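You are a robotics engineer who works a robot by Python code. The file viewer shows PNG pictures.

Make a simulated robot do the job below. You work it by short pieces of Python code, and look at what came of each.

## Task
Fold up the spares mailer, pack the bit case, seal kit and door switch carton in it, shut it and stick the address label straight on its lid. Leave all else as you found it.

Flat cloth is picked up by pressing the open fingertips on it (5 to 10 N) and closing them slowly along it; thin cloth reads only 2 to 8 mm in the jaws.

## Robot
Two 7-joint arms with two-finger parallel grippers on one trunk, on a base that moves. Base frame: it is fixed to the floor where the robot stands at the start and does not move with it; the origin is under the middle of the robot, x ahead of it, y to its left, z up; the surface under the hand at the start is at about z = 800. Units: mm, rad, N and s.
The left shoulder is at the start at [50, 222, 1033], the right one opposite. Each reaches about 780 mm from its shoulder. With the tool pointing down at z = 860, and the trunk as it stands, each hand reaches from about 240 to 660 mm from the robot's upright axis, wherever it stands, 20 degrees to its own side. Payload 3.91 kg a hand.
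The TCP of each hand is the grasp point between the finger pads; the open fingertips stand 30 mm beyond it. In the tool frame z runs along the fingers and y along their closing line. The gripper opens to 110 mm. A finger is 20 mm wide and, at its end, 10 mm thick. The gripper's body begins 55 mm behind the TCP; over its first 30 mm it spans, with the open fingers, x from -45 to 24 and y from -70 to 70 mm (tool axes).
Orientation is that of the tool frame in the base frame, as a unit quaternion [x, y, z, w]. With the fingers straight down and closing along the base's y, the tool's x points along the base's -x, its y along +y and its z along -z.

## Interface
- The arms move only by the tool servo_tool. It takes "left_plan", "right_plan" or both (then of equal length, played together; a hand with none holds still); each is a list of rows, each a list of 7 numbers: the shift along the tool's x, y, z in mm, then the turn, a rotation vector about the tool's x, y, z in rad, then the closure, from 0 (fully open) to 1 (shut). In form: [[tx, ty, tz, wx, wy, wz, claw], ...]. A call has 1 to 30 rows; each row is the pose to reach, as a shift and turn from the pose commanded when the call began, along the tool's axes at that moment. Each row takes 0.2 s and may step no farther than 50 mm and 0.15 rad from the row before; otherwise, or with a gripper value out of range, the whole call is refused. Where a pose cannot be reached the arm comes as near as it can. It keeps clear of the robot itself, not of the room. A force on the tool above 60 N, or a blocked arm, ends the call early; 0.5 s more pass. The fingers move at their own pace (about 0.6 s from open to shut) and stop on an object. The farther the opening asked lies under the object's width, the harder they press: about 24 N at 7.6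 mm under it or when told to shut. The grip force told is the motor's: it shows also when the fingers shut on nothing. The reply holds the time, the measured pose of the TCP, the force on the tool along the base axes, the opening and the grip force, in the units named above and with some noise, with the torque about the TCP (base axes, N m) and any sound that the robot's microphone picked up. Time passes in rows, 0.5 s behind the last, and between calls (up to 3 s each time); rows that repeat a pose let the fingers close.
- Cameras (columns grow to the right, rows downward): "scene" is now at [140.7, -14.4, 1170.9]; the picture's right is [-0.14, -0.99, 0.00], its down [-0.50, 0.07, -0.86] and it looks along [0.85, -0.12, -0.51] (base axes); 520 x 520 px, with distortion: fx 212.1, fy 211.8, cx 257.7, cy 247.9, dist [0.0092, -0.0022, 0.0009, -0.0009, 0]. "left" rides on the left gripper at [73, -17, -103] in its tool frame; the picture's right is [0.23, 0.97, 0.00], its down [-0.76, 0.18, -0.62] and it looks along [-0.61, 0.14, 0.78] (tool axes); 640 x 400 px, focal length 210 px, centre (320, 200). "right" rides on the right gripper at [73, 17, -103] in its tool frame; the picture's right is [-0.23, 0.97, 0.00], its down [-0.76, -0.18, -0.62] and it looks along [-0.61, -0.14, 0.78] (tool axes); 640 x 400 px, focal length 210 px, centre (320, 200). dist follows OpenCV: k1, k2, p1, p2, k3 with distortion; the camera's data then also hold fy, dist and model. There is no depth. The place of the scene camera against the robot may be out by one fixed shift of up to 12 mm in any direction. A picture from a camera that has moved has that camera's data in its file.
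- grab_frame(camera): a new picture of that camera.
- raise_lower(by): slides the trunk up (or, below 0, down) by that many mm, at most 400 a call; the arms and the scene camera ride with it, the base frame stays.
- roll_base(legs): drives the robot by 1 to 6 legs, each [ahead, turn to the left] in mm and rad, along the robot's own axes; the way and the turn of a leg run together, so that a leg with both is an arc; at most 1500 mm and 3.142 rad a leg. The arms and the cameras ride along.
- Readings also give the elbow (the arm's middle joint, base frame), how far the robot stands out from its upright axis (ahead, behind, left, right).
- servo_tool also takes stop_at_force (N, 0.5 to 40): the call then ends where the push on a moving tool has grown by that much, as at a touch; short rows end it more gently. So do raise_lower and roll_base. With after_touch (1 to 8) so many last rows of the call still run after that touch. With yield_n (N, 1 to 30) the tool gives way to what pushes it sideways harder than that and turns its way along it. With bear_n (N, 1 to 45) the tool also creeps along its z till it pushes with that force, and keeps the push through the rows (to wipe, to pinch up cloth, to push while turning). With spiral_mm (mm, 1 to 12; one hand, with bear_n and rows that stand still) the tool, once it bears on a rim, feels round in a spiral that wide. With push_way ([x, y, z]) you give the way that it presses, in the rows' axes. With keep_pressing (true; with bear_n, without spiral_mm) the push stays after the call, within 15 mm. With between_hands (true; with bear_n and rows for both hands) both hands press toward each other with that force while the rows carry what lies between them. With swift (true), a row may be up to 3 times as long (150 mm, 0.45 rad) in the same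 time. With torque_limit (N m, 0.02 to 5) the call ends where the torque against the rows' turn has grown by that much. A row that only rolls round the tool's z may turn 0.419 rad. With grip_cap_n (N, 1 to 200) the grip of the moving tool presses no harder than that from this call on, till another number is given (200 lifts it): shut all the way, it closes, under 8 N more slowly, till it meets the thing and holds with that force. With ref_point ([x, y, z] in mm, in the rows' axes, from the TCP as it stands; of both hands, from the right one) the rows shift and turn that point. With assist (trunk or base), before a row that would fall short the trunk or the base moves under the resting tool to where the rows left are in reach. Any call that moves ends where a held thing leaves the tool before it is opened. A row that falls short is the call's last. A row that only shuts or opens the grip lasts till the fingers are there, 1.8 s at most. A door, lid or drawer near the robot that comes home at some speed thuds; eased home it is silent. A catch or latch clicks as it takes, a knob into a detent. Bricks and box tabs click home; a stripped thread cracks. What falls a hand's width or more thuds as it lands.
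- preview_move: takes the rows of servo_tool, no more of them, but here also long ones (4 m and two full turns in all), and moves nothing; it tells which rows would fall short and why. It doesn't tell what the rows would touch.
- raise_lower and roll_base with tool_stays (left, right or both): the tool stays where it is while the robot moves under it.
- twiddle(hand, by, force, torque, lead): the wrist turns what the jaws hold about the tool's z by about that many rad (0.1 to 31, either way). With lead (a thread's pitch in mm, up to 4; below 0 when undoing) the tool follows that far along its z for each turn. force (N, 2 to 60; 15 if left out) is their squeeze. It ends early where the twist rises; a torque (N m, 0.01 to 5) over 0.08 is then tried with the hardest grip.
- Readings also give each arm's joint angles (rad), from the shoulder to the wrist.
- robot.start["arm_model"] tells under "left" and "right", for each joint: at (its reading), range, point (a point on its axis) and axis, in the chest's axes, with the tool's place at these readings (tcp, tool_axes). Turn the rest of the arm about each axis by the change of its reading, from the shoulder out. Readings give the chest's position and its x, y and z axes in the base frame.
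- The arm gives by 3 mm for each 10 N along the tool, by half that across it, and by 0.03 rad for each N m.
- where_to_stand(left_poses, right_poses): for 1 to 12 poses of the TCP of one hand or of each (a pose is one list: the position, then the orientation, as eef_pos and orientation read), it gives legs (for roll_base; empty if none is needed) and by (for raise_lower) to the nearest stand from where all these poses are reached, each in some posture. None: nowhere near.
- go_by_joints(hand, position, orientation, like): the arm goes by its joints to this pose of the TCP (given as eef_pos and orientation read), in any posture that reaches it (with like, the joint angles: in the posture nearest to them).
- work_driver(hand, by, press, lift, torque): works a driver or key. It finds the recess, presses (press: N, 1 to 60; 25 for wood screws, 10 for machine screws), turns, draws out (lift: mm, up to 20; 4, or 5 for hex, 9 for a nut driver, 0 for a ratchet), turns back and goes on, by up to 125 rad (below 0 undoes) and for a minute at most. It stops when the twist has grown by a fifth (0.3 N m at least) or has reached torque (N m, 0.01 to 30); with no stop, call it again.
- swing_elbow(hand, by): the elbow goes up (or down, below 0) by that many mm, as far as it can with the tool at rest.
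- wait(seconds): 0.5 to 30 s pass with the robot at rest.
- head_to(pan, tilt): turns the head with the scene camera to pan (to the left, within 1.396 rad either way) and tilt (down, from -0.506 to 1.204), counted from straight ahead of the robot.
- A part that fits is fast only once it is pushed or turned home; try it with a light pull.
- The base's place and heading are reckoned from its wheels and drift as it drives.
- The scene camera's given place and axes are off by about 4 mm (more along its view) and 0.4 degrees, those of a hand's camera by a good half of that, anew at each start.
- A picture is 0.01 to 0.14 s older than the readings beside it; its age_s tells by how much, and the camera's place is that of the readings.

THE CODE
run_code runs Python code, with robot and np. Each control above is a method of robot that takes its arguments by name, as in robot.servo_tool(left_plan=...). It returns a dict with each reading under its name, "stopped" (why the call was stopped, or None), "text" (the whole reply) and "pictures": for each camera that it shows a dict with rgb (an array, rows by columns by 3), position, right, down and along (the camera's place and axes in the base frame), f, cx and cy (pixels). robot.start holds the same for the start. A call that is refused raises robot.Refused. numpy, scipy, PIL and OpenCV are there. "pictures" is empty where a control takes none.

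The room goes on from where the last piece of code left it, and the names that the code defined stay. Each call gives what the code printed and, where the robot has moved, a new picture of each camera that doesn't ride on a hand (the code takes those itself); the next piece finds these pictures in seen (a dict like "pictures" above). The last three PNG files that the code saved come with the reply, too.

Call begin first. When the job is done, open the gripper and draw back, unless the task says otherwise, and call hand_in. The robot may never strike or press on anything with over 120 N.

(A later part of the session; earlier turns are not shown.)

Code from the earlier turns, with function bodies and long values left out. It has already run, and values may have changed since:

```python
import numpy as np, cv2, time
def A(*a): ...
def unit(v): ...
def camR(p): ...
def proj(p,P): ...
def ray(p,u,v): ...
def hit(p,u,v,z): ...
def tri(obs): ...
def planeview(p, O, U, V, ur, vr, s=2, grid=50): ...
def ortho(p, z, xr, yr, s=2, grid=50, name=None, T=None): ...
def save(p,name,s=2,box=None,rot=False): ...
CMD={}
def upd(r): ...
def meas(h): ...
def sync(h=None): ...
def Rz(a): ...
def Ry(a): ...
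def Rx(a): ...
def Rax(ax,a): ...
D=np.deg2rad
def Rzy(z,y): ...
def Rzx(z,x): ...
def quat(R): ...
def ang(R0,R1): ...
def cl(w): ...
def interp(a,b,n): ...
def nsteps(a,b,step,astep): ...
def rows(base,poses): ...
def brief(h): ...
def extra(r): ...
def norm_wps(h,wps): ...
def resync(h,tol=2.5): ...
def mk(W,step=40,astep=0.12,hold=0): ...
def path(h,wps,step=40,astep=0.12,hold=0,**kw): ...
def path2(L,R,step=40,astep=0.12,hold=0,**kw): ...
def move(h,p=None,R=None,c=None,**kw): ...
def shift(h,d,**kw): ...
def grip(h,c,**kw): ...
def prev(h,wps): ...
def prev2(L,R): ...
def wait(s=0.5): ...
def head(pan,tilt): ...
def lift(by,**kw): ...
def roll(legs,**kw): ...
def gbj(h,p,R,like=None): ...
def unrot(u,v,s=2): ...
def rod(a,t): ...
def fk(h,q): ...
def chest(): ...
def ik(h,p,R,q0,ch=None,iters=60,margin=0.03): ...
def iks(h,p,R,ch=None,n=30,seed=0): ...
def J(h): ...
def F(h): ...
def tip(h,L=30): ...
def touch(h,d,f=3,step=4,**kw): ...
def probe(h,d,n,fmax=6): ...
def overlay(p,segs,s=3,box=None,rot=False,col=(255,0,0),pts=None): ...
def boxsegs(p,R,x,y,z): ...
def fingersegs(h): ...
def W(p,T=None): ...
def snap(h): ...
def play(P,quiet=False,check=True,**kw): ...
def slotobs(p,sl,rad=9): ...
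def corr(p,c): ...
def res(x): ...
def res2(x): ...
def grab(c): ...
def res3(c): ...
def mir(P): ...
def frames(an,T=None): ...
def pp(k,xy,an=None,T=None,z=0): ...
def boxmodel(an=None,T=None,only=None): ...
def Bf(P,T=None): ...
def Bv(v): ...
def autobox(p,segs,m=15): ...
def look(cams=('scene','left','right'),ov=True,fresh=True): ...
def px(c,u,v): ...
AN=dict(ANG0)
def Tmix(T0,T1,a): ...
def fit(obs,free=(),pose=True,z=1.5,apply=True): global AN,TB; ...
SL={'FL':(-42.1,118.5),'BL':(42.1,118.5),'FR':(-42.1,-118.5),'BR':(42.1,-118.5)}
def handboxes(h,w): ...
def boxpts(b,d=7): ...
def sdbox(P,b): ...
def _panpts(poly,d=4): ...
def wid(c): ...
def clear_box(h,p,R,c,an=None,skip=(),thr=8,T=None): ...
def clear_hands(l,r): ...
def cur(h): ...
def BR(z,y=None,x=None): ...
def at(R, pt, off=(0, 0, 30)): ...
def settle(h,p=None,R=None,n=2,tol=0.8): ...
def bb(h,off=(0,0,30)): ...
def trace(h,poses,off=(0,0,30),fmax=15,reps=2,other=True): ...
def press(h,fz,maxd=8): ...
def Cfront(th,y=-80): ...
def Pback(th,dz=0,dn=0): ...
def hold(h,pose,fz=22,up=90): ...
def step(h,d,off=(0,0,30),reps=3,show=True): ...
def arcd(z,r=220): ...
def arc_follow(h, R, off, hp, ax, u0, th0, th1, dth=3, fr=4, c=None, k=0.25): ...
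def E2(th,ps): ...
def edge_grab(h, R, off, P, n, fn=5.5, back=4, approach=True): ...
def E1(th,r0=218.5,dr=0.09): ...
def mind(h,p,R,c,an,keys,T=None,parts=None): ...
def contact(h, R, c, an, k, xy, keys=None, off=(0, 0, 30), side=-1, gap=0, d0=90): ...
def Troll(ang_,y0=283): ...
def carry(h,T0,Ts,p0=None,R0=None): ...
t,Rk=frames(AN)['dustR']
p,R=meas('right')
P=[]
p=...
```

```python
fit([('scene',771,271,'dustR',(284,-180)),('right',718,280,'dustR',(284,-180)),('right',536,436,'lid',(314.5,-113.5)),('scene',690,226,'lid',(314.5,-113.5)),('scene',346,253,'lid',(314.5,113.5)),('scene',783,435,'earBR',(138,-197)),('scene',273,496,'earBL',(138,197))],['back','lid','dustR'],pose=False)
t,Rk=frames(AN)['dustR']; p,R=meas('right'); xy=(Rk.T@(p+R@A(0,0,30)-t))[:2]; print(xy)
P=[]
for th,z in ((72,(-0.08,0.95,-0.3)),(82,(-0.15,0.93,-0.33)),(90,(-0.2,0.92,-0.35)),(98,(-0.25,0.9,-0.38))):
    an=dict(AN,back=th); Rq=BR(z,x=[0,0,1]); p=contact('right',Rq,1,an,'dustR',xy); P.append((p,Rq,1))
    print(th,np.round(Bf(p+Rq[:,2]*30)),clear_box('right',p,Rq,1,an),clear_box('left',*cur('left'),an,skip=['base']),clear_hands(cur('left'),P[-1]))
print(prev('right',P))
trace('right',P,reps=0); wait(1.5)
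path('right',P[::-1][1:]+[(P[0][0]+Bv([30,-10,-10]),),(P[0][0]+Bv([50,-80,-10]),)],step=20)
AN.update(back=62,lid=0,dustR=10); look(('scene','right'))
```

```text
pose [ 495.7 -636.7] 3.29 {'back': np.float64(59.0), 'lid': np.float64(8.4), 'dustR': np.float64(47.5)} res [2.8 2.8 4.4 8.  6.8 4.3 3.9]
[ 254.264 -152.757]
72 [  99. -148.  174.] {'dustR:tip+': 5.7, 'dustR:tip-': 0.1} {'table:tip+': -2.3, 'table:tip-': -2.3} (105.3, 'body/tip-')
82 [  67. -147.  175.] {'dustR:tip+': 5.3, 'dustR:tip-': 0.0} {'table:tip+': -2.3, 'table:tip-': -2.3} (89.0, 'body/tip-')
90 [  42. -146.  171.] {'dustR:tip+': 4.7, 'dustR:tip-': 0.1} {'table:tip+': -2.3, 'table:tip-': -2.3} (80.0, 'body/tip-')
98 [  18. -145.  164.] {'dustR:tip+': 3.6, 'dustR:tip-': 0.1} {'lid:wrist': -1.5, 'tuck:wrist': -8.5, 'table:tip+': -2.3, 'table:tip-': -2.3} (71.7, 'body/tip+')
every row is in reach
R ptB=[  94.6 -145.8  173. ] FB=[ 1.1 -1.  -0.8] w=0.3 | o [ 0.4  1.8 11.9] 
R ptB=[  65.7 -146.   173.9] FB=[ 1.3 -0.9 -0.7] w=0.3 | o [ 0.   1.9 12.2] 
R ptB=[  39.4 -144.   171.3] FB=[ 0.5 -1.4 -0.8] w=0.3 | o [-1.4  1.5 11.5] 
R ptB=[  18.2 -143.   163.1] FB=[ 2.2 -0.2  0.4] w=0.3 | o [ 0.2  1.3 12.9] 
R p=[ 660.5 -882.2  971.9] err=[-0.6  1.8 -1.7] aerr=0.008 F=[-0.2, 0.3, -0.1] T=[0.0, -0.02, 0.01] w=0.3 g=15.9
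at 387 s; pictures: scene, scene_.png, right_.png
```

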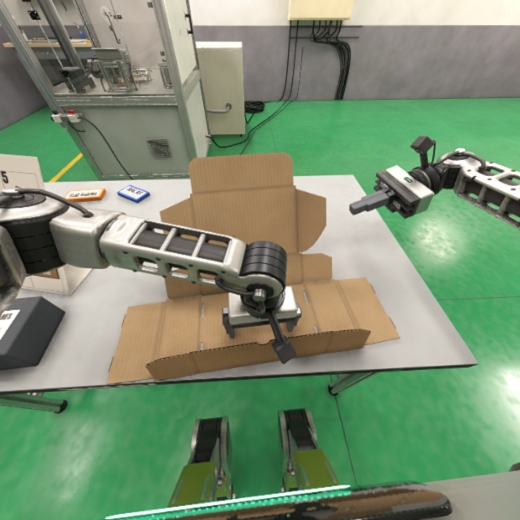

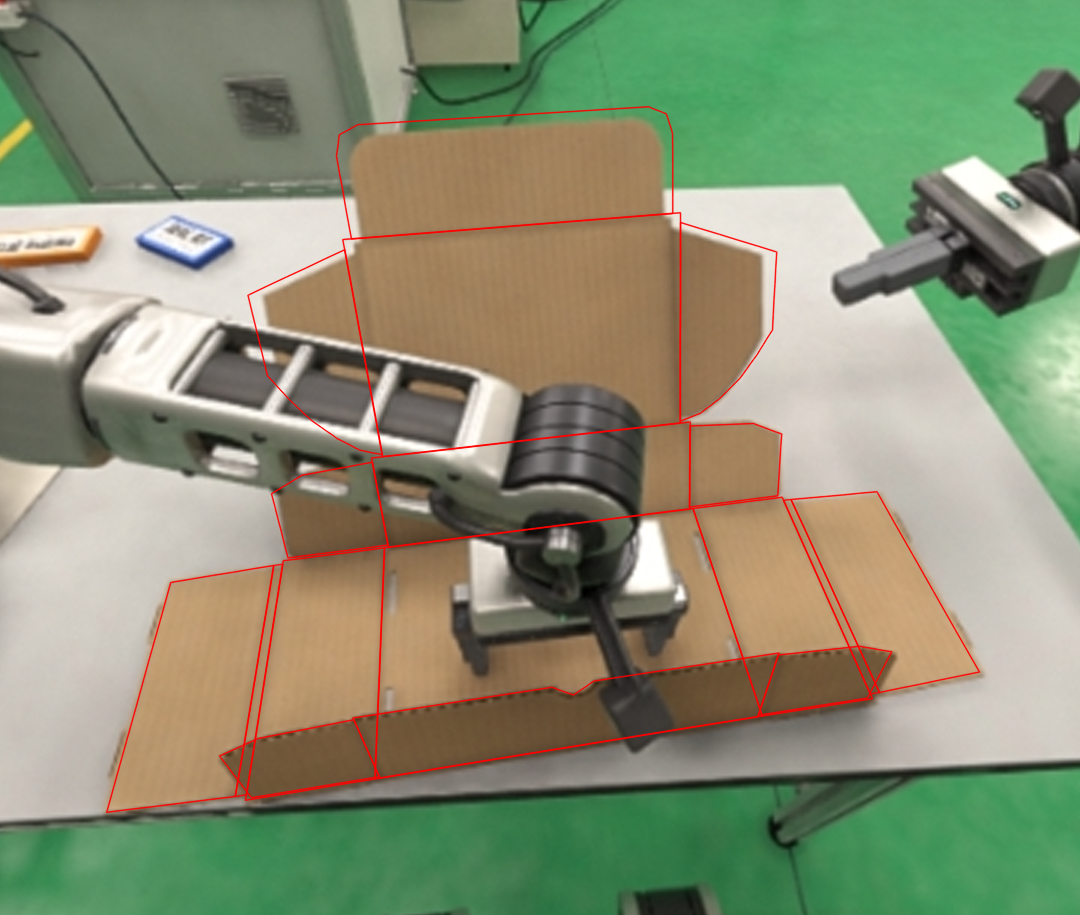

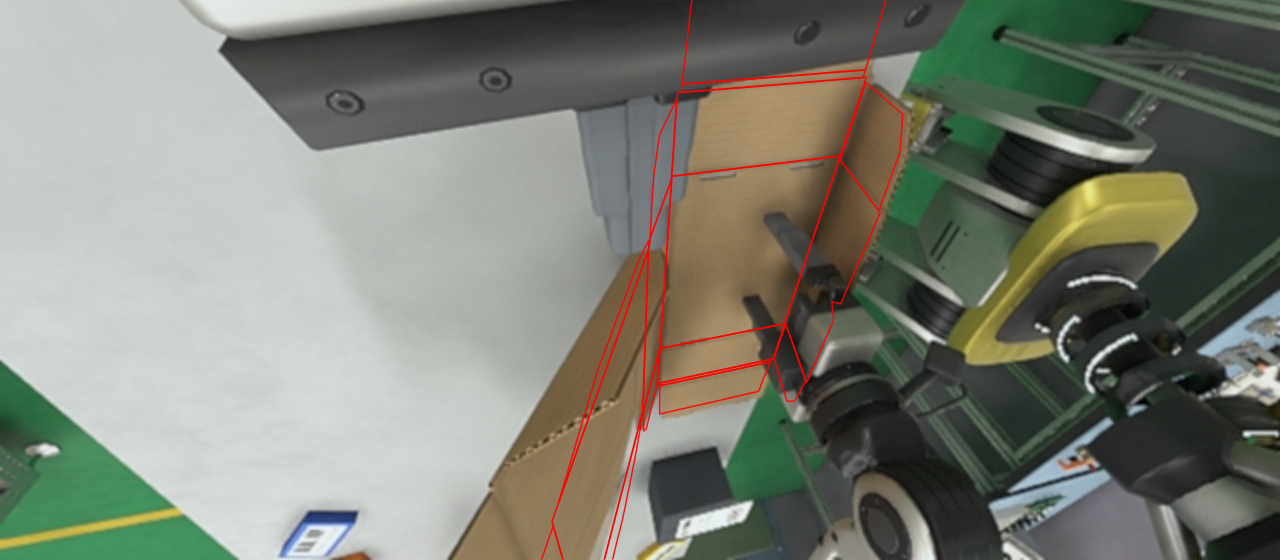

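```python
fit([('scene',761,256,'dustR',(284,-180)),('right',615,400,'dustR',(284,-180)),('right',490,488,'lid',(314.5,-113.5)),('scene',672,218,'lid',(314.5,-113.5)),('scene',354,243,'lid',(314.5,113.5)),('scene',263,298,'dustL',(284,180)),('scene',781,433,'earBR',(138,-197)),('scene',273,494,'earBL',(138,197)),('scene',393,591,'base',SL['BL']),('scene',700,551,'base',SL['BR']),('right',718,176,'base',SL['BR']),('right',806,166,'base',SL['FR']),('scene',107,812,'innerL',(-74,281.5))],['back','lid','dustR'])
RL=BR([0,0,-1],[0,1,0]); holdL=(at(RL,[-2,0,3]),RL,0)
def lidblock(th):
    ps=AN['lid']
    while ps>-100 and mind('left',*holdL,dict(AN,back=th,lid=ps),['lid','tuck'])<0: ps-=1
    return ps
ths=(58,75,90,105,118,125,131); LB={th:lidblock(th) for th in ths}; print(LB)
def dirv(az,el): return A(np.cos(D(el))*np.cos(D(az)),np.cos(D(el))*np.sin(D(az)),-np.sin(D(el)))
def Rae(az,el,roll=0): return BR(dirv(az,el),x=[0,0,1] if el<89 else dirv(az,0))@Rz(D(roll))
def score(h,p,R,c,an,k):
    cb=clear_box(h,p,R,c,an,thr=60)
    v=[d for n,d in cb.items() if not (n.startswith(k+':tip') or n.startswith(k+':fin'))]
    return min(v) if v else 60
res_=[]
for az in (115,130,145):
  for el in (5,15,28):
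    for ro in (0,-45,-90):
        R=Rae(az,el,ro); sc=[]
        for th in (58,90,131):
            an=dict(AN,back=th,lid=LB[th]); p=contact('right',R,1,an,'back',(140,-85),d0=40); sc.append(score('right',p,R,1,an,'back'))
            e=ik('right',p,R,J('right'))[1]
            if e>0.003: sc[-1]=-99
        print(az,el,ro,sc)
```

```text
pose [ 492.2 -637.7] 3.09 {'back': np.float64(53.8), 'lid': np.float64(0.6), 'dustR': np.float64(41.2)} res [3.  0.2 1.8 2.4 2.1 3.8 1.3 2.4 2.6 2.3 0.1 0.6 2.3]
{58: np.float64(0.5997954978143103), 75: np.float64(0.5997954978143103), 90: np.float64(0.5997954978143103), 105: np.float64(-10.40020450218569), 118: np.float64(-31.40020450218569), 125: np.float64(-57.40020450218569), 131: np.float64(-70.40020450218569)}
115 5 0 [-12.5, -13.0, -15.8]
115 5 -45 [-28.9, -13.5, -21.0]
115 5 -90 [-99, -99, -99]
115 15 0 [-10.6, -9.6, -9.2]
115 15 -45 [-11.9, -6.5, -10.3]
115 15 -90 [-99, -99, -99]
115 28 0 [-9.6, 0.5, -2.5]
115 28 -45 [-7.3, 1.3, -7.2]
115 28 -90 [-99, -99, -99]
130 5 0 [-99, 6.1, -6.1]
130 5 -45 [-99, -99, -21.7]
130 5 -90 [-99, -99, -99]
130 15 0 [-99, 6.2, 4.2]
130 15 -45 [-99, 3.6, -4.9]
130 15 -90 [-99, -99, -99]
130 28 0 [-11.1, 5.6, -3.0]
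130 28 -45 [-9.0, 8.0, -4.8]
130 28 -90 [-99, -99, -99]
145 5 0 [-99, -99, -99]
145 5 -45 [-99, -99, -99]
145 5 -90 [-99, -99, -99]
145 15 0 [-99, -99, 6.9]
145 15 -45 [-99, -99, -5.8]
145 15 -90 [-99, -99, -99]
145 28 0 [-99, 6.4, -8.1]
145 28 -45 [-99, 4.9, 2.4]
145 28 -90 [-99, -99, -99]
at 387 s; pictures: none, as the robot has not moved
```

```python
def search(h,an,k,xy,azs,els,rolls,c=1,side=-1,q0=None,top=6,other=None):
    out=[]; q0=J(h) if q0 is None else q0
    for az in azs:
        for el in els:
            for ro in rolls:
                R=Rae(az,el,ro); p=contact(h,R,c,an,k,xy,d0=40,side=side); s=score(h,p,R,c,an,k)
                if s<0: continue
                if other is not None: s=min(s,clear_hands(*((other,(p,R,c)) if h=='right' else ((p,R,c),other)))[0])
                q,e,_=ik(h,p,R,q0)
                if e<0.003: out.append((s,az,el,ro,np.round(q,2)))
    out.sort(key=lambda x:-x[0])
    for o in out[:top]: print(o)
    return out
t0=time.time()
for th,k,xy in ((54,'back',(142,-98)),(54,'lid',(185,-92)),(80,'back',(142,-98)),(131,'back',(142,-98))):
    print(th,k); search('right',dict(AN,back=th,lid=LB.get(th,0)),k,xy,(100,110,120,130,140),(0,10,20,30,40),(-50,-25,0,25),top=4)
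print(time.time()-t0)
```

```text
54 back
(3.7, 130, 20, 25, array([ 1.2 ,  0.19, -1.94,  0.25, -0.34,  1.98, -1.87]))
(3.5, 120, 10, 0, array([ 1.08,  0.25, -1.58,  0.25, -0.45,  1.98, -2.21]))
(1.4, 120, 20, 25, array([ 1.06,  0.46, -1.36,  0.71, -0.73,  1.74, -1.59]))
(0.1, 100, 30, 25, array([ 1.02,  0.77, -1.36,  1.26, -0.78,  1.2 , -1.27]))
54 lid
(4.5, 110, 0, 25, array([ 1.01,  0.34, -1.27,  0.4 , -0.46,  1.89, -1.6 ]))
(4.5, 120, 20, -50, array([ 1.09,  0.39, -1.16,  0.62, -0.88,  1.84, -2.81]))
(3.5, 120, 20, -25, array([ 1.11,  0.38, -1.22,  0.59, -0.83,  1.84, -2.4 ]))
(3.2, 110, 0, -25, array([ 0.99,  0.32, -1.14,  0.37, -0.58,  1.92, -2.46]))
80 back
(9.0, 130, 20, -25, array([ 1.05,  0.44, -1.25,  0.76, -0.87,  1.88, -2.44]))
(7.8, 130, 30, -25, array([ 1.08,  0.53, -1.27,  0.99, -0.96,  1.75, -2.34]))
(7.7, 140, 30, -25, array([ 1.13,  0.41, -1.3 ,  0.82, -1.02,  1.9 , -2.48]))
(7.0, 140, 20, -25, array([ 1.24,  0.28, -1.8 ,  0.52, -0.53,  1.98, -2.71]))
131 back
(5.7, 120, 20, -50, array([ 0.83,  0.75, -1.13,  1.32, -0.84,  1.57, -2.68]))
(5.7, 120, 20, 25, array([ 0.96,  0.78, -1.35,  1.32, -0.71,  1.5 , -1.44]))
(5.7, 140, 20, -25, array([ 0.99,  0.53, -1.27,  1.03, -0.9 ,  1.88, -2.42]))
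(5.3, 140, 10, 0, array([ 1.02,  0.45, -1.42,  0.82, -0.71,  1.98, -2.1 ]))
16.45896863937378
at 387 s; pictures: none, as the robot has not moved
```

```python
holdL=(at(RL,[-2,-30,3]),RL,0); Rq=Rae(123,20,25); P=[]
ths=(46,54,65,78,90,100,110,118,124,128,131)
for th in ths:
    an=dict(AN,back=th,lid=lidblock(th)); p=contact('right',Rq,1,an,'back',(140,-96),d0=40); P.append((p,Rq,1))
    print(th,round(an['lid']),np.round(Bf(p+Rq[:,2]*30)),clear_box('right',p,Rq,1,an),clear_hands(holdL,P[-1]),clear_box('left',*holdL,an,skip=['base']))
pre=(P[0][0]+Bv([10,-110,15]),Rq,1); pre2=(P[0][0]+Bv([15,-110,90]),Rq,1)
for a_ in (0,0.25,0.5,0.75,1): print(clear_box('right',pre[0]+(P[0][0]-pre[0])*a_,Rq,1))
print(prev('right',[pre2,pre]+P))
```

```text
46 1 [134. -96.  33.] {'back:tip-': 2.1, 'back:fin-': 0.0, 'lid:tip-': 4.6, 'lid:fin-': 2.0, 'dustR:tip-': 4.9, 'dustR:fin-': 2.2, 'dustR:cam': 2.8, 'earBR:fin-': 2.5, 'earBR:body': 7.3, 'table:body': -4.8} (94.3, 'body/tip-') {'table:tip+': 3.0, 'table:tip-': 3.0}
54 1 [126. -96.  42.] {'back:tip-': 0.1, 'back:fin-': 0.1, 'lid:tip-': 3.2, 'lid:fin-': 1.8, 'dustR:tip-': 4.3, 'dustR:fin-': 1.2, 'earBR:tip-': 7.9, 'earBR:fin-': 1.9, 'table:body': 4.2} (83.6, 'body/tip-') {'table:tip+': 3.0, 'table:tip-': 3.0}
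65 1 [116. -96.  51.] {'back:tip-': 0.1, 'back:fin-': 2.5, 'lid:tip-': 3.8, 'lid:fin-': 3.1, 'dustR:tip-': 6.2, 'dustR:fin-': 3.1, 'earBR:fin-': 3.3} (71.0, 'body/tip-') {'table:tip+': 3.0, 'table:tip-': 3.0}
78 1 [103. -96.  58.] {'back:tip-': 0.1, 'back:fin-': 5.3, 'lid:tip-': 4.2, 'lid:fin-': 6.2, 'dustR:fin-': 6.2, 'earBR:tip-': 7.9, 'earBR:fin-': 5.3} (56.1, 'body/tip-') {'table:tip+': 3.0, 'table:tip-': 3.0}
90 1 [ 91. -96.  62.] {'back:tip-': 0.0, 'lid:tip-': 5.5, 'earBR:fin-': 7.6} (44.2, 'body/tip-') {'table:tip+': 3.0, 'table:tip-': 3.0}
100 -3 [ 81. -96.  63.] {'back:tip+': 6.5, 'back:tip-': 0.1, 'lid:tip-': 6.6} (33.7, 'body/tip-') {'lid:wrist': 4.0, 'tuck:wrist': 0.3, 'table:tip+': 3.0, 'table:tip-': 3.0}
110 -17 [ 71. -96.  62.] {'back:tip+': 6.2, 'back:tip-': 0.1} (25.3, 'body/tip-') {'lid:body': 6.1, 'lid:wrist': 1.9, 'tuck:wrist': 0.2, 'table:tip+': 3.0, 'table:tip-': 3.0}
118 -31 [ 63. -96.  60.] {'back:tip+': 5.3, 'back:tip-': 0.1} (20.1, 'body/tip-') {'lid:body': 0.3, 'lid:wrist': 5.9, 'table:tip+': 3.0, 'table:tip-': 3.0}
124 -53 [ 56. -96.  57.] {'back:tip+': 3.7, 'back:tip-': 0.1} (18.4, 'body/tip-') {'lid:body': 0.1, 'table:tip+': 3.0, 'table:tip-': 3.0}
128 -64 [ 52. -96.  56.] {'back:tip+': 3.5, 'back:tip-': 0.1, 'lid:tip-': 8.0} (18.0, 'body/tip-') {'lid:body': 0.3, 'table:tip+': 3.0, 'table:tip-': 3.0}
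131 -70 [ 50. -96.  55.] {'back:tip+': 3.5, 'back:tip-': 0.1, 'lid:tip-': 7.3} (18.1, 'body/tip-') {'lid:body': 0.4, 'table:tip+': 3.0, 'table:tip-': 3.0}
{}
{'table:body': 6.5}
{'table:body': 2.7}
{'table:body': -1.0}
{'table:body': -4.8}
right hand would fall short: row 1, 2, 3 (row 1: joint 6 at its end (1 is at the shoulder); short by 6.0 mm and 0.052 rad; another posture of the arm reaches the last pose; with assist the robot looks for a place from which the rows are in reach)
at 387 s; pictures: scene
```

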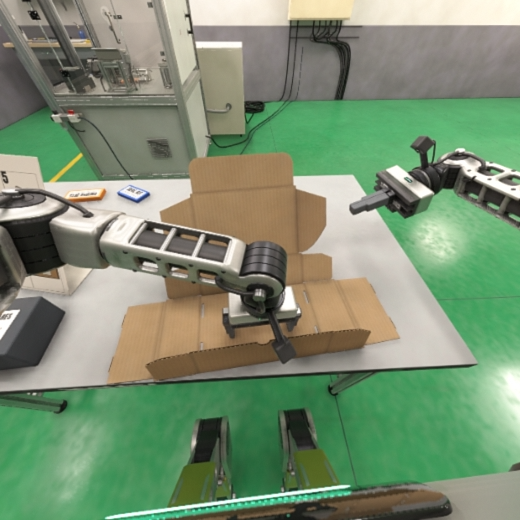

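```python
P=[]
for th,az,ro in ((54,113,12),(65,116,15),(78,120,20),(90,123,25),(100,123,25),(110,123,25),(118,123,25),(124,123,25),(128,123,25),(131,123,25)):
    an=dict(AN,back=th,lid=lidblock(th)); Rq=Rae(az,20,ro); p=contact('right',Rq,1,an,'back',(142,-96),d0=40); P.append((p,Rq,1))
    if th<80: print(th,np.round(Bf(p+Rq[:,2]*30)),clear_box('right',p,Rq,1,an))
R0=Rae(105,20,5)
pre=[(at(R0,[160,-215,120]),R0,1),(at(R0,[150,-205,50]),R0,1),(at(R0,[150,-105,42]),R0,1)]
for q in interp(pre[1],pre[2],4)+interp(pre[2],P[0],2): print(clear_box('right',*q))
print(prev('right',pre+P))
```

```text
54 [131. -96.  41.] {'back:tip-': 2.8, 'back:fin-': 0.0, 'lid:tip-': 4.6, 'lid:fin-': 4.0, 'dustR:tip-': 5.1, 'dustR:fin-': 4.4, 'earBR:tip-': 7.2, 'earBR:fin-': 1.1, 'earBR:body': -0.2}
65 [118. -96.  52.] {'back:tip-': 0.1, 'back:fin-': 0.2, 'lid:tip-': 2.8, 'lid:fin-': 3.6, 'dustR:tip-': 4.0, 'dustR:fin-': 2.5, 'earBR:tip-': 7.3, 'earBR:fin-': 1.4, 'earBR:body': 3.1}
78 [104. -96.  60.] {'back:tip-': 0.0, 'back:fin-': 4.3, 'lid:tip-': 2.9, 'lid:fin-': 5.5, 'dustR:tip-': 7.3, 'dustR:fin-': 5.5, 'earBR:fin-': 4.6, 'earBR:body': 7.9}
{}
{}
{}
{'earBR:body': 6.5}
{'back:fin-': 6.3, 'earBR:fin-': 7.9, 'earBR:body': 3.4}
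{'back:tip-': 2.6, 'back:fin-': -0.3, 'lid:tip-': 4.4, 'lid:fin-': 3.9, 'dustR:tip-': 4.8, 'dustR:fin-': 4.3, 'earBR:tip-': 7.0, 'earBR:fin-': 0.9, 'earBR:body': -0.2}
every row is in reach
at 387 s; pictures: scene
```

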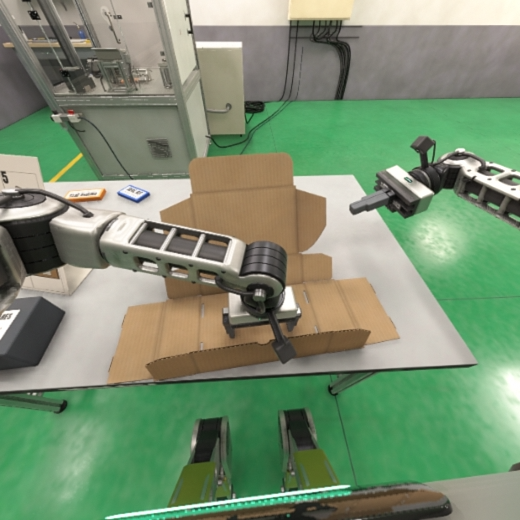

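```python
shift('left',[0,0,15],quiet=True); sync('left')
hold('left',holdL,18,up=12)
path('right',pre[:2],quiet=True); settle('right'); path('right',pre[2:],step=20,quiet=True); settle('right')
trace('right',P[:6],reps=1,fmax=18)
AN.update(back=110,lid=-17); look(('scene','right','left'))
```

```text
L ptB=[ -1.7 -32.2   3.8] FB=[ 1.   0.8 18.9] w=110.0
R ptB=[129.5 -96.1  40.7] FB=[ 0.1 -0.3 -0.8] w=0.3 | o [ 0.8  0.6 18.7] 
R ptB=[115.9 -96.9  48.8] FB=[ 0.9 -0.1 -0.4] w=0.3 | o [ 0.5  0.6 18.8] 
R ptB=[104.1 -96.   57.5] FB=[ 1.4  1.  -2.2] w=0.3 | o [ 0.9  0.8 19.1] 
R ptB=[ 90.6 -97.5  61. ] FB=[ 2.8 -0.4 -3.2] w=0.3 | o [ 0.2  0.8 18.8] 
R ptB=[ 80.6 -98.   64.6] FB=[ 5.8  0.4 -3.1] w=0.3 | o [-1.8 -0.7 19. ] 
R ptB=[ 72.  -99.1  62.5] FB=[ 7.6 -1.2 -1.3] w=0.3 | o [-5.3 -0.2 18.7]
at 406 s; pictures: scene, scene_.png, right_.png, left_.png
```

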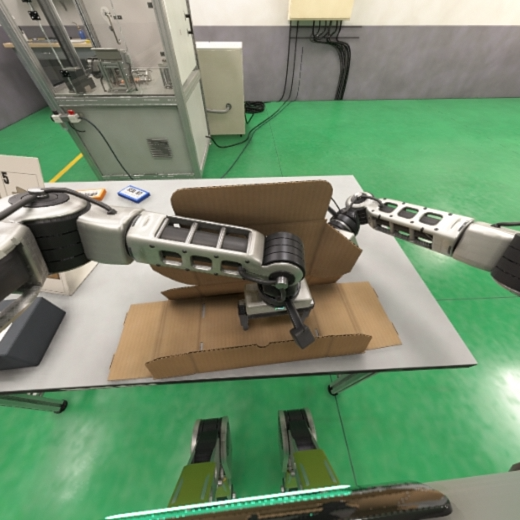

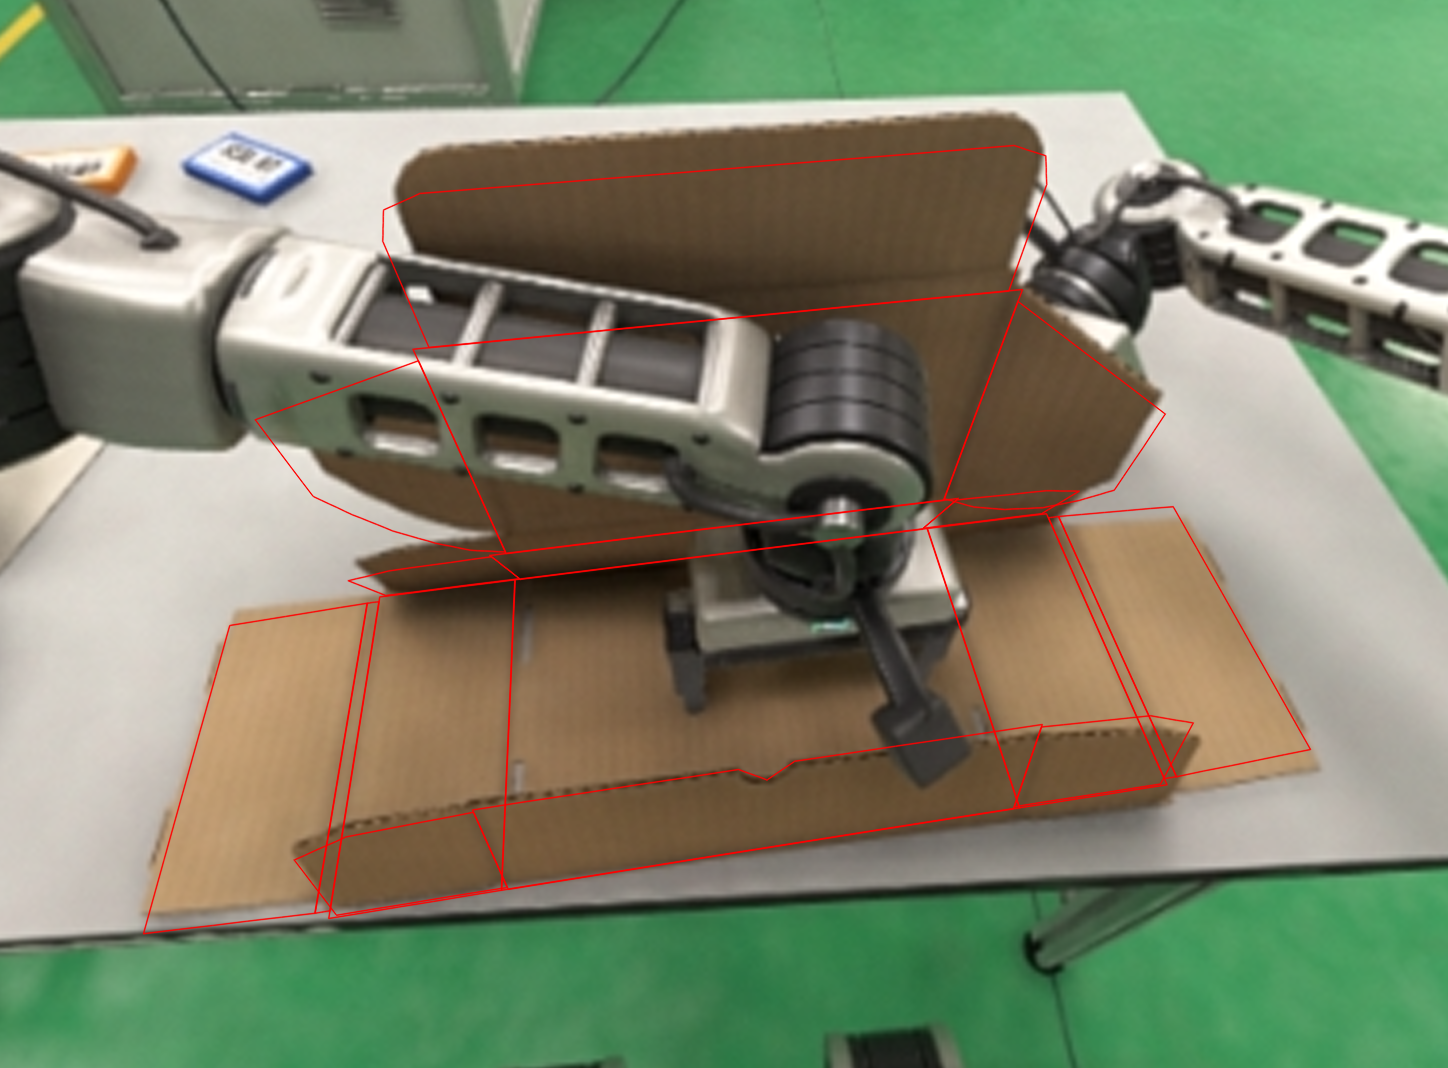

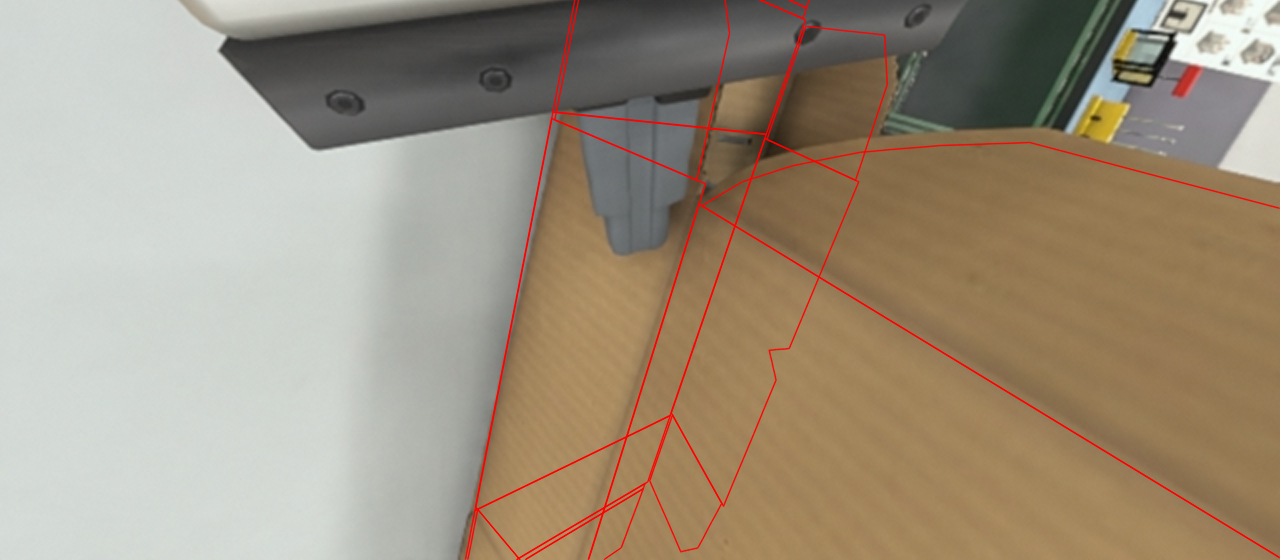

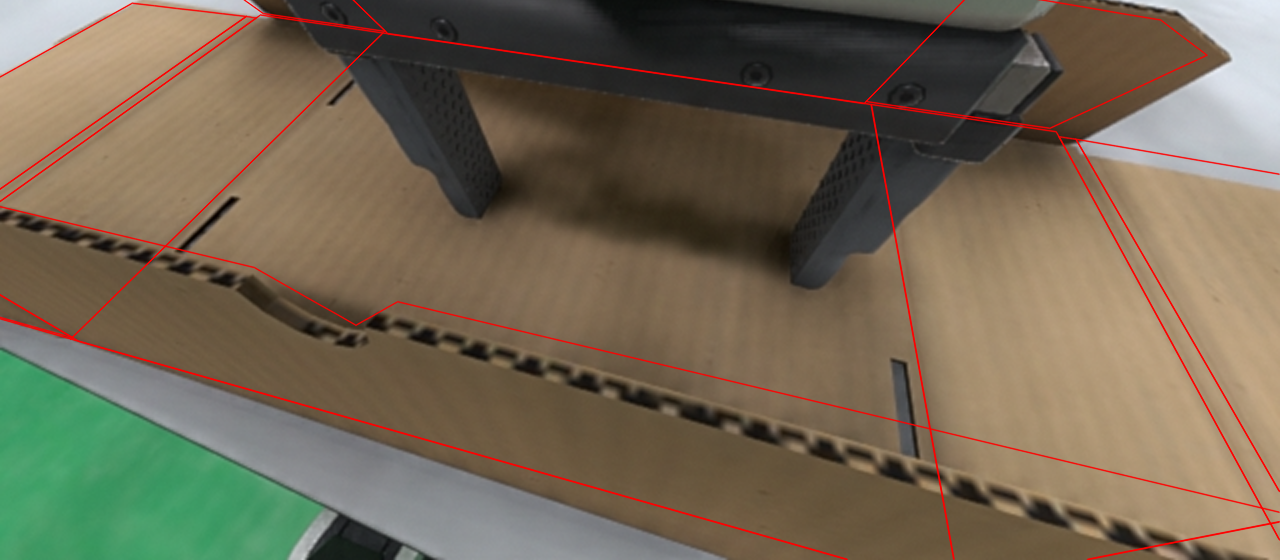

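```python
fit([('scene',526,633,'base',SL['BL']),('scene',142,915,'innerL',(-74,281.5)),('scene',235,610,'innerL',(74,281.5)),('scene',1320,769,'innerR',(-74,-281.5)),('scene',1179,519,'innerR',(74,-281.5)),('left',208,224,'base',SL['FL']),('left',903,405,'base',SL['FR']),('left',1229,58,'earBR',(138,-197)),('scene',356,563,'earBL',(138,197)),('scene',1162,393,'dustR',(284,-180)),('scene',1013,270,'lid',(314.5,-113.5))],['back','lid','dustR'])
t,Rk=frames(AN)['back']; p,R=meas('right'); xy=(Rk.T@(p+R@A(0,0,30)-t)); print(xy, clear_box('right',p,R,1))
P=[]
for th in (113,118,123,127):
    an=dict(AN,back=th,lid=-30); Rq=CMD['right'][1]; p=contact('right',Rq,1,an,'back',(xy[0],xy[1]+3),d0=40); P.append((p,Rq,1))
trace('right',P,reps=1,fmax=18)
AN.update(back=124,lid=-45); look(('scene','left'))
```

```text
pose [ 492.  -637.8] 1.39 {'back': np.float64(106.8), 'lid': np.float64(-17.4), 'dustR': np.float64(41.3)} res [0.9 1.  1.4 1.8 2.3 2.8 1.2 0.9 1.1 0.1 2. ]
[139.832 -96.829 -12.907] {'back:tip+': 7.4, 'back:tip-': 1.1}
R ptB=[ 70.6 -96.9  62.5] FB=[ 9.4 -0.7  1.6] w=0.3 | o [-4.   1.  18.9] 
R ptB=[ 65.9 -95.8  62.5] FB=[10.1 -1.9  3.3] w=0.3 | o [-4.2  0.6 19. ] 
R ptB=[ 60.2 -96.2  60.5] FB=[10.4 -2.7  3.9] w=0.3 | o [-4.6  2.3 19.3] 
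R ptB=[ 56.1 -95.6  58.4] FB=[ 9.3 -1.8  5.1] w=0.3 | o [-4.5  1.1 19.7]
at 409 s; pictures: scene, scene_.png, left_.png
```

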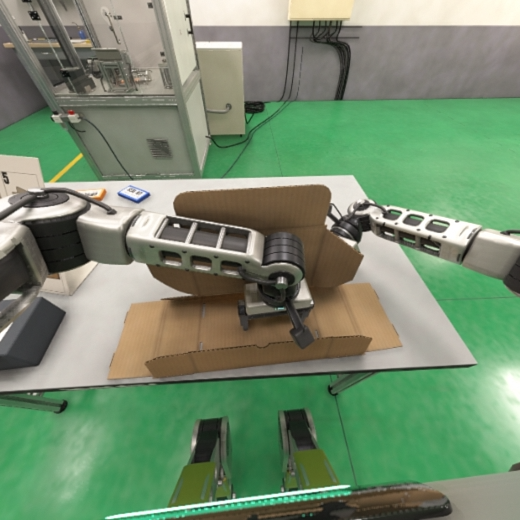

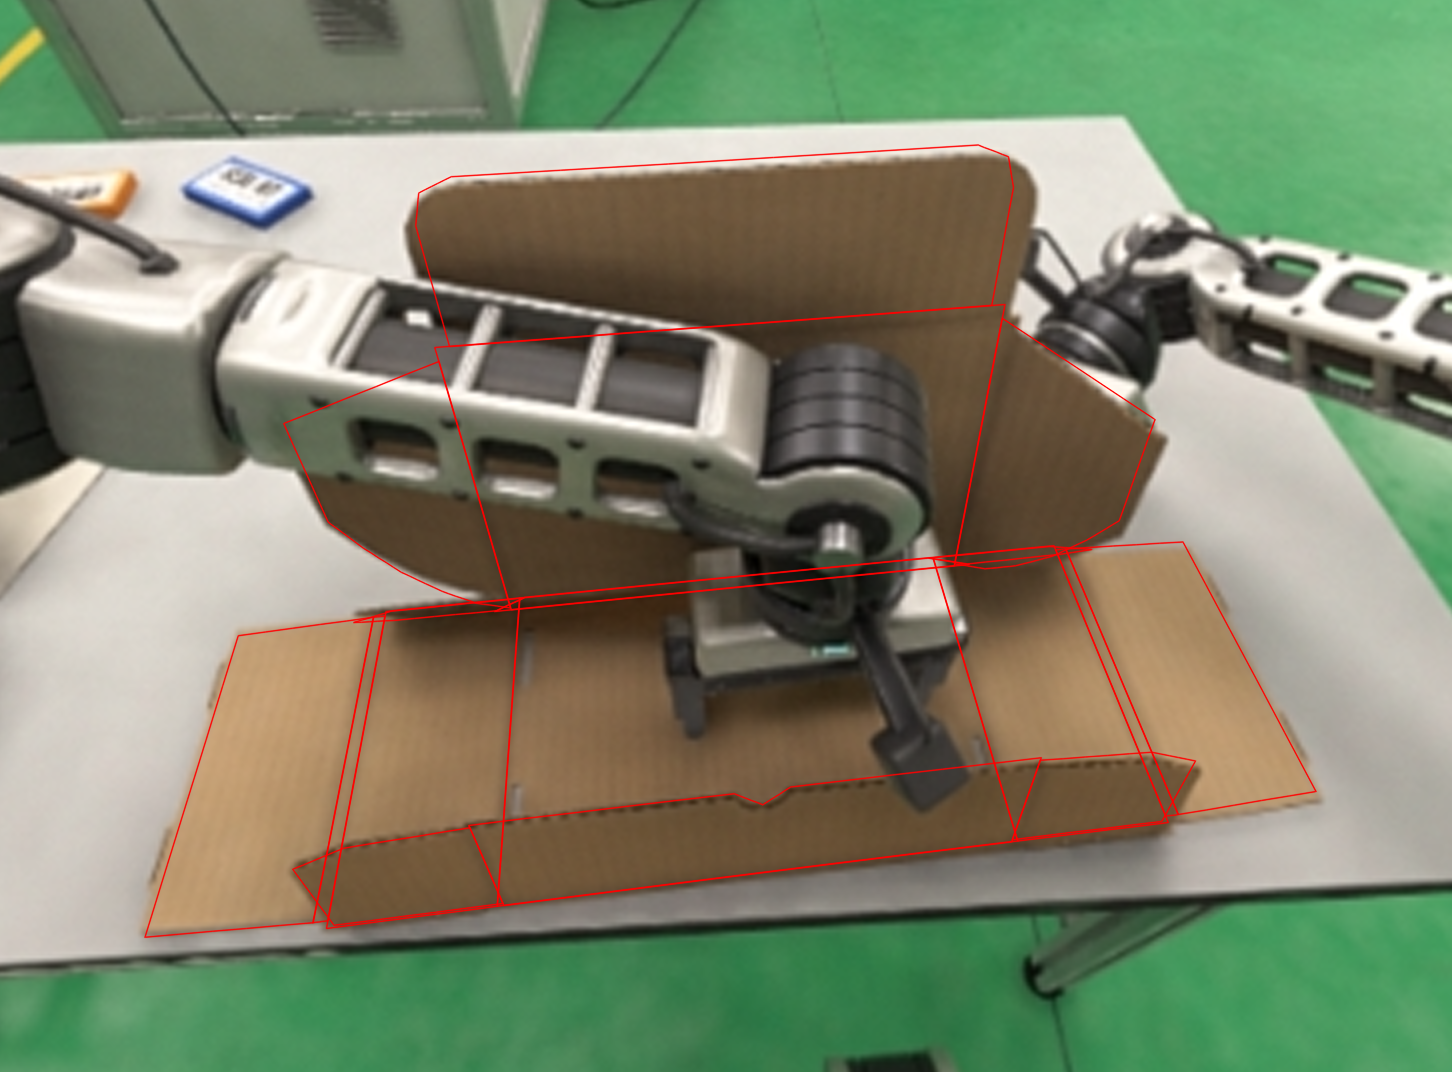

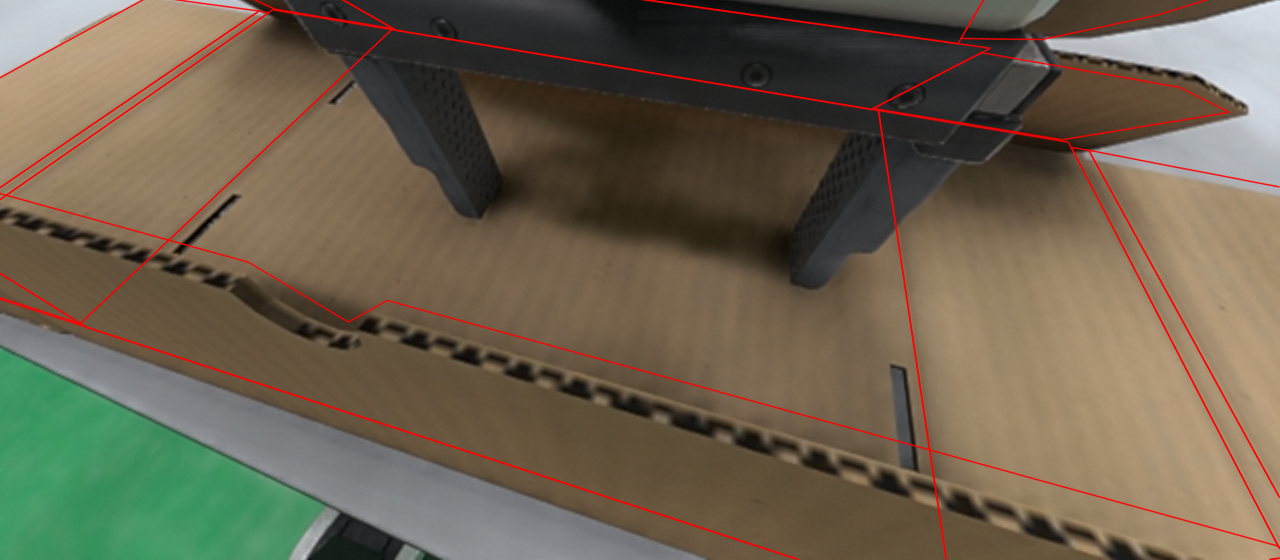

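```python
fit([('scene',526,657,'base',SL['BL']),('scene',144,937,'innerL',(-74,281.5)),('scene',235,635,'innerL',(74,281.5)),('scene',1322,801,'innerR',(-74,-281.5)),('left',207,223,'base',SL['FL']),('left',904,415,'base',SL['FR']),('left',1247,110,'earBR',(138,-197)),('scene',354,614,'earBL',(138,197)),('scene',1166,438,'dustR',(284,-180)),('scene',1018,312,'lid',(314.5,-113.5))],['back','lid','dustR'])
t,Rk=frames(AN)['back']; p,R=meas('right'); xy=(Rk.T@(p+R@A(0,0,30)-t)); print(xy)
p0,R0=CMD['right']; hp=W([80,0,1.5]); th0=AN['back']
def about(p,R,hp,ax,a,rotR=True):
    Q=Rax(ax,D(a)); return hp+Q@(p-hp),(Q@R if rotR else R)
tp=p0+R0[:,2]*30
P=[(about(tp,R0,hp,Bv([0,-1,0]),d)[0]-R0[:,2]*30,R0,1) for d in np.linspace(0,133-th0,4)[1:]]
trace('right',P,reps=1,fmax=20)
AN.update(back=131,lid=-60); look(('scene','left'))
```

```text
pose [ 490.2 -638.3] 0.93 {'back': np.float64(120.3), 'lid': np.float64(-36.9), 'dustR': np.float64(42.9)} res [0.3 0.5 2.3 1.  2.5 1.  1.3 0.6 0.2 0.3]
[139.923 -94.685 -10.132]
R ptB=[ 58.  -94.7  57.4] FB=[12.8  0.5  6.4] w=0.3 | o [-6.2  0.8 19.3] 
R ptB=[ 55.8 -96.2  57.8] FB=[15.4 -2.6  8.8] w=0.3 | o [-8.6  3.  20.3] 
R ptB=[ 54.3 -96.3  56.7] FB=[19.5 -0.9 11.4] w=0.3 | o [-11.1   2.8  20.7] 
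trace stop
at 411 s; pictures: scene, scene_.png, left_.png
```

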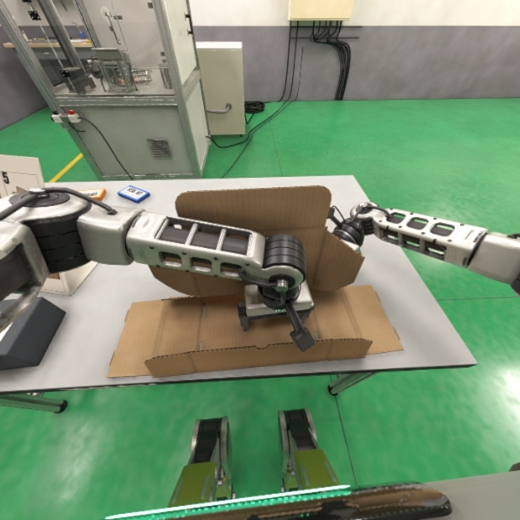

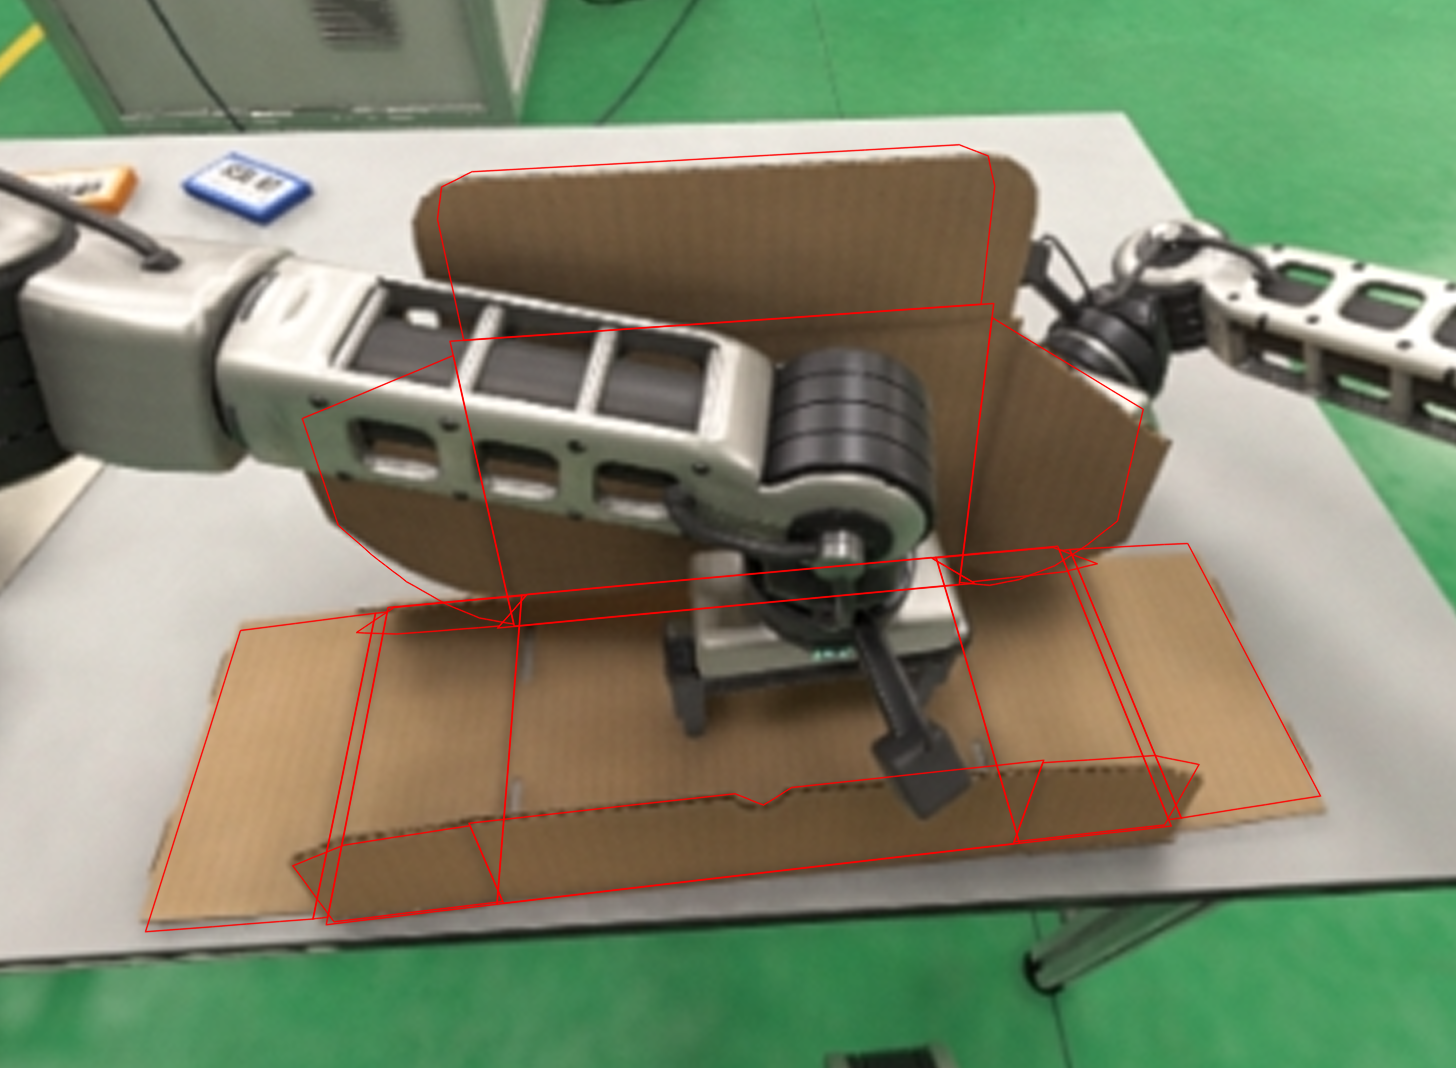

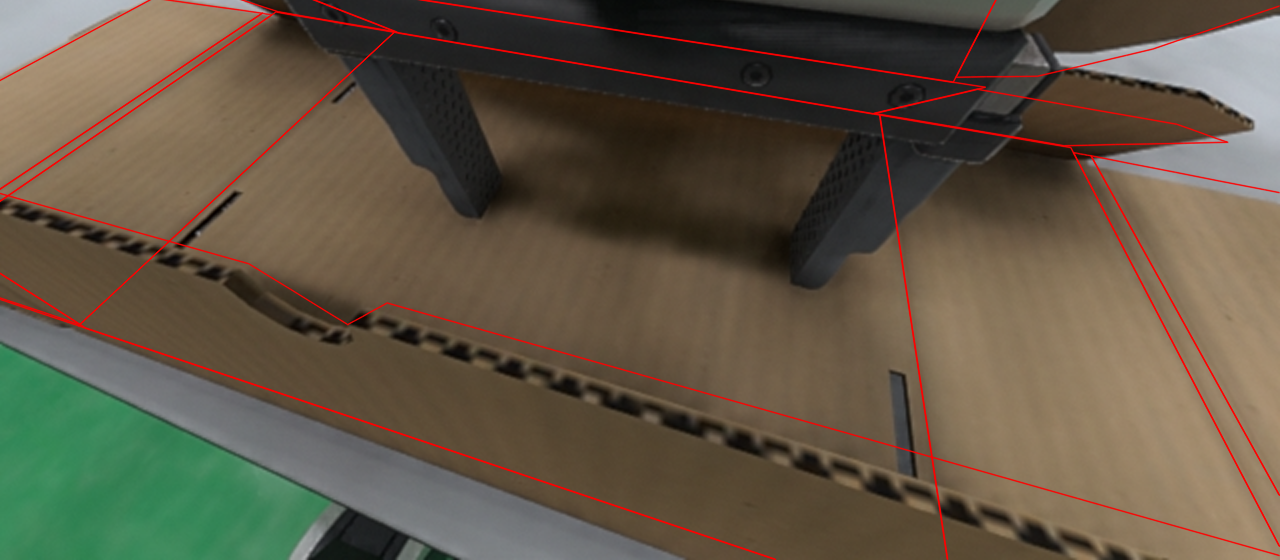

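```python
p,R=CMD['right']
P=[(about(tp,R0,hp,Bv([0,-1,0]),d)[0]-R0[:,2]*30,R0,1) for d in (0,-10,-20,-30,-42)]
trace('right',P,reps=1,fmax=25)
path('right',[(CMD['right'][0]+Bv([25,-30,0]),),(CMD['right'][0]+Bv([35,-130,10]),Rae(105,20,5)),(CMD['right'][0]+Bv([-60,-170,90]),Rae(95,25,0))],quiet=True)
AN.update(back=88,lid=-10); look(('scene','left','right'))
```

```text
R ptB=[ 56.9 -94.5  58.3] FB=[ 5.6 -3.6  5. ] w=0.3 | o [-9.6  2.4 19.1] 
R ptB=[ 64.5 -93.9  60.5] FB=[ 1.9 -2.   2.1] w=0.3 | o [-7.2  2.9 18.7] 
R ptB=[ 76.2 -92.7  60.6] FB=[0.6 0.4 0.9] w=0.3 | o [-7.   2.1 19.4] 
R ptB=[ 85.  -92.5  57.9] FB=[-0.1  0.7 -0.1] w=0.3 | o [-7.1  2.4 17.6] 
R ptB=[ 95.7 -93.5  53.4] FB=[-0.2  0.9  0.1] w=0.3 | o [-7.   2.7 18.5]
at 418 s; pictures: scene, scene_.png, left_.png, right_.png
```

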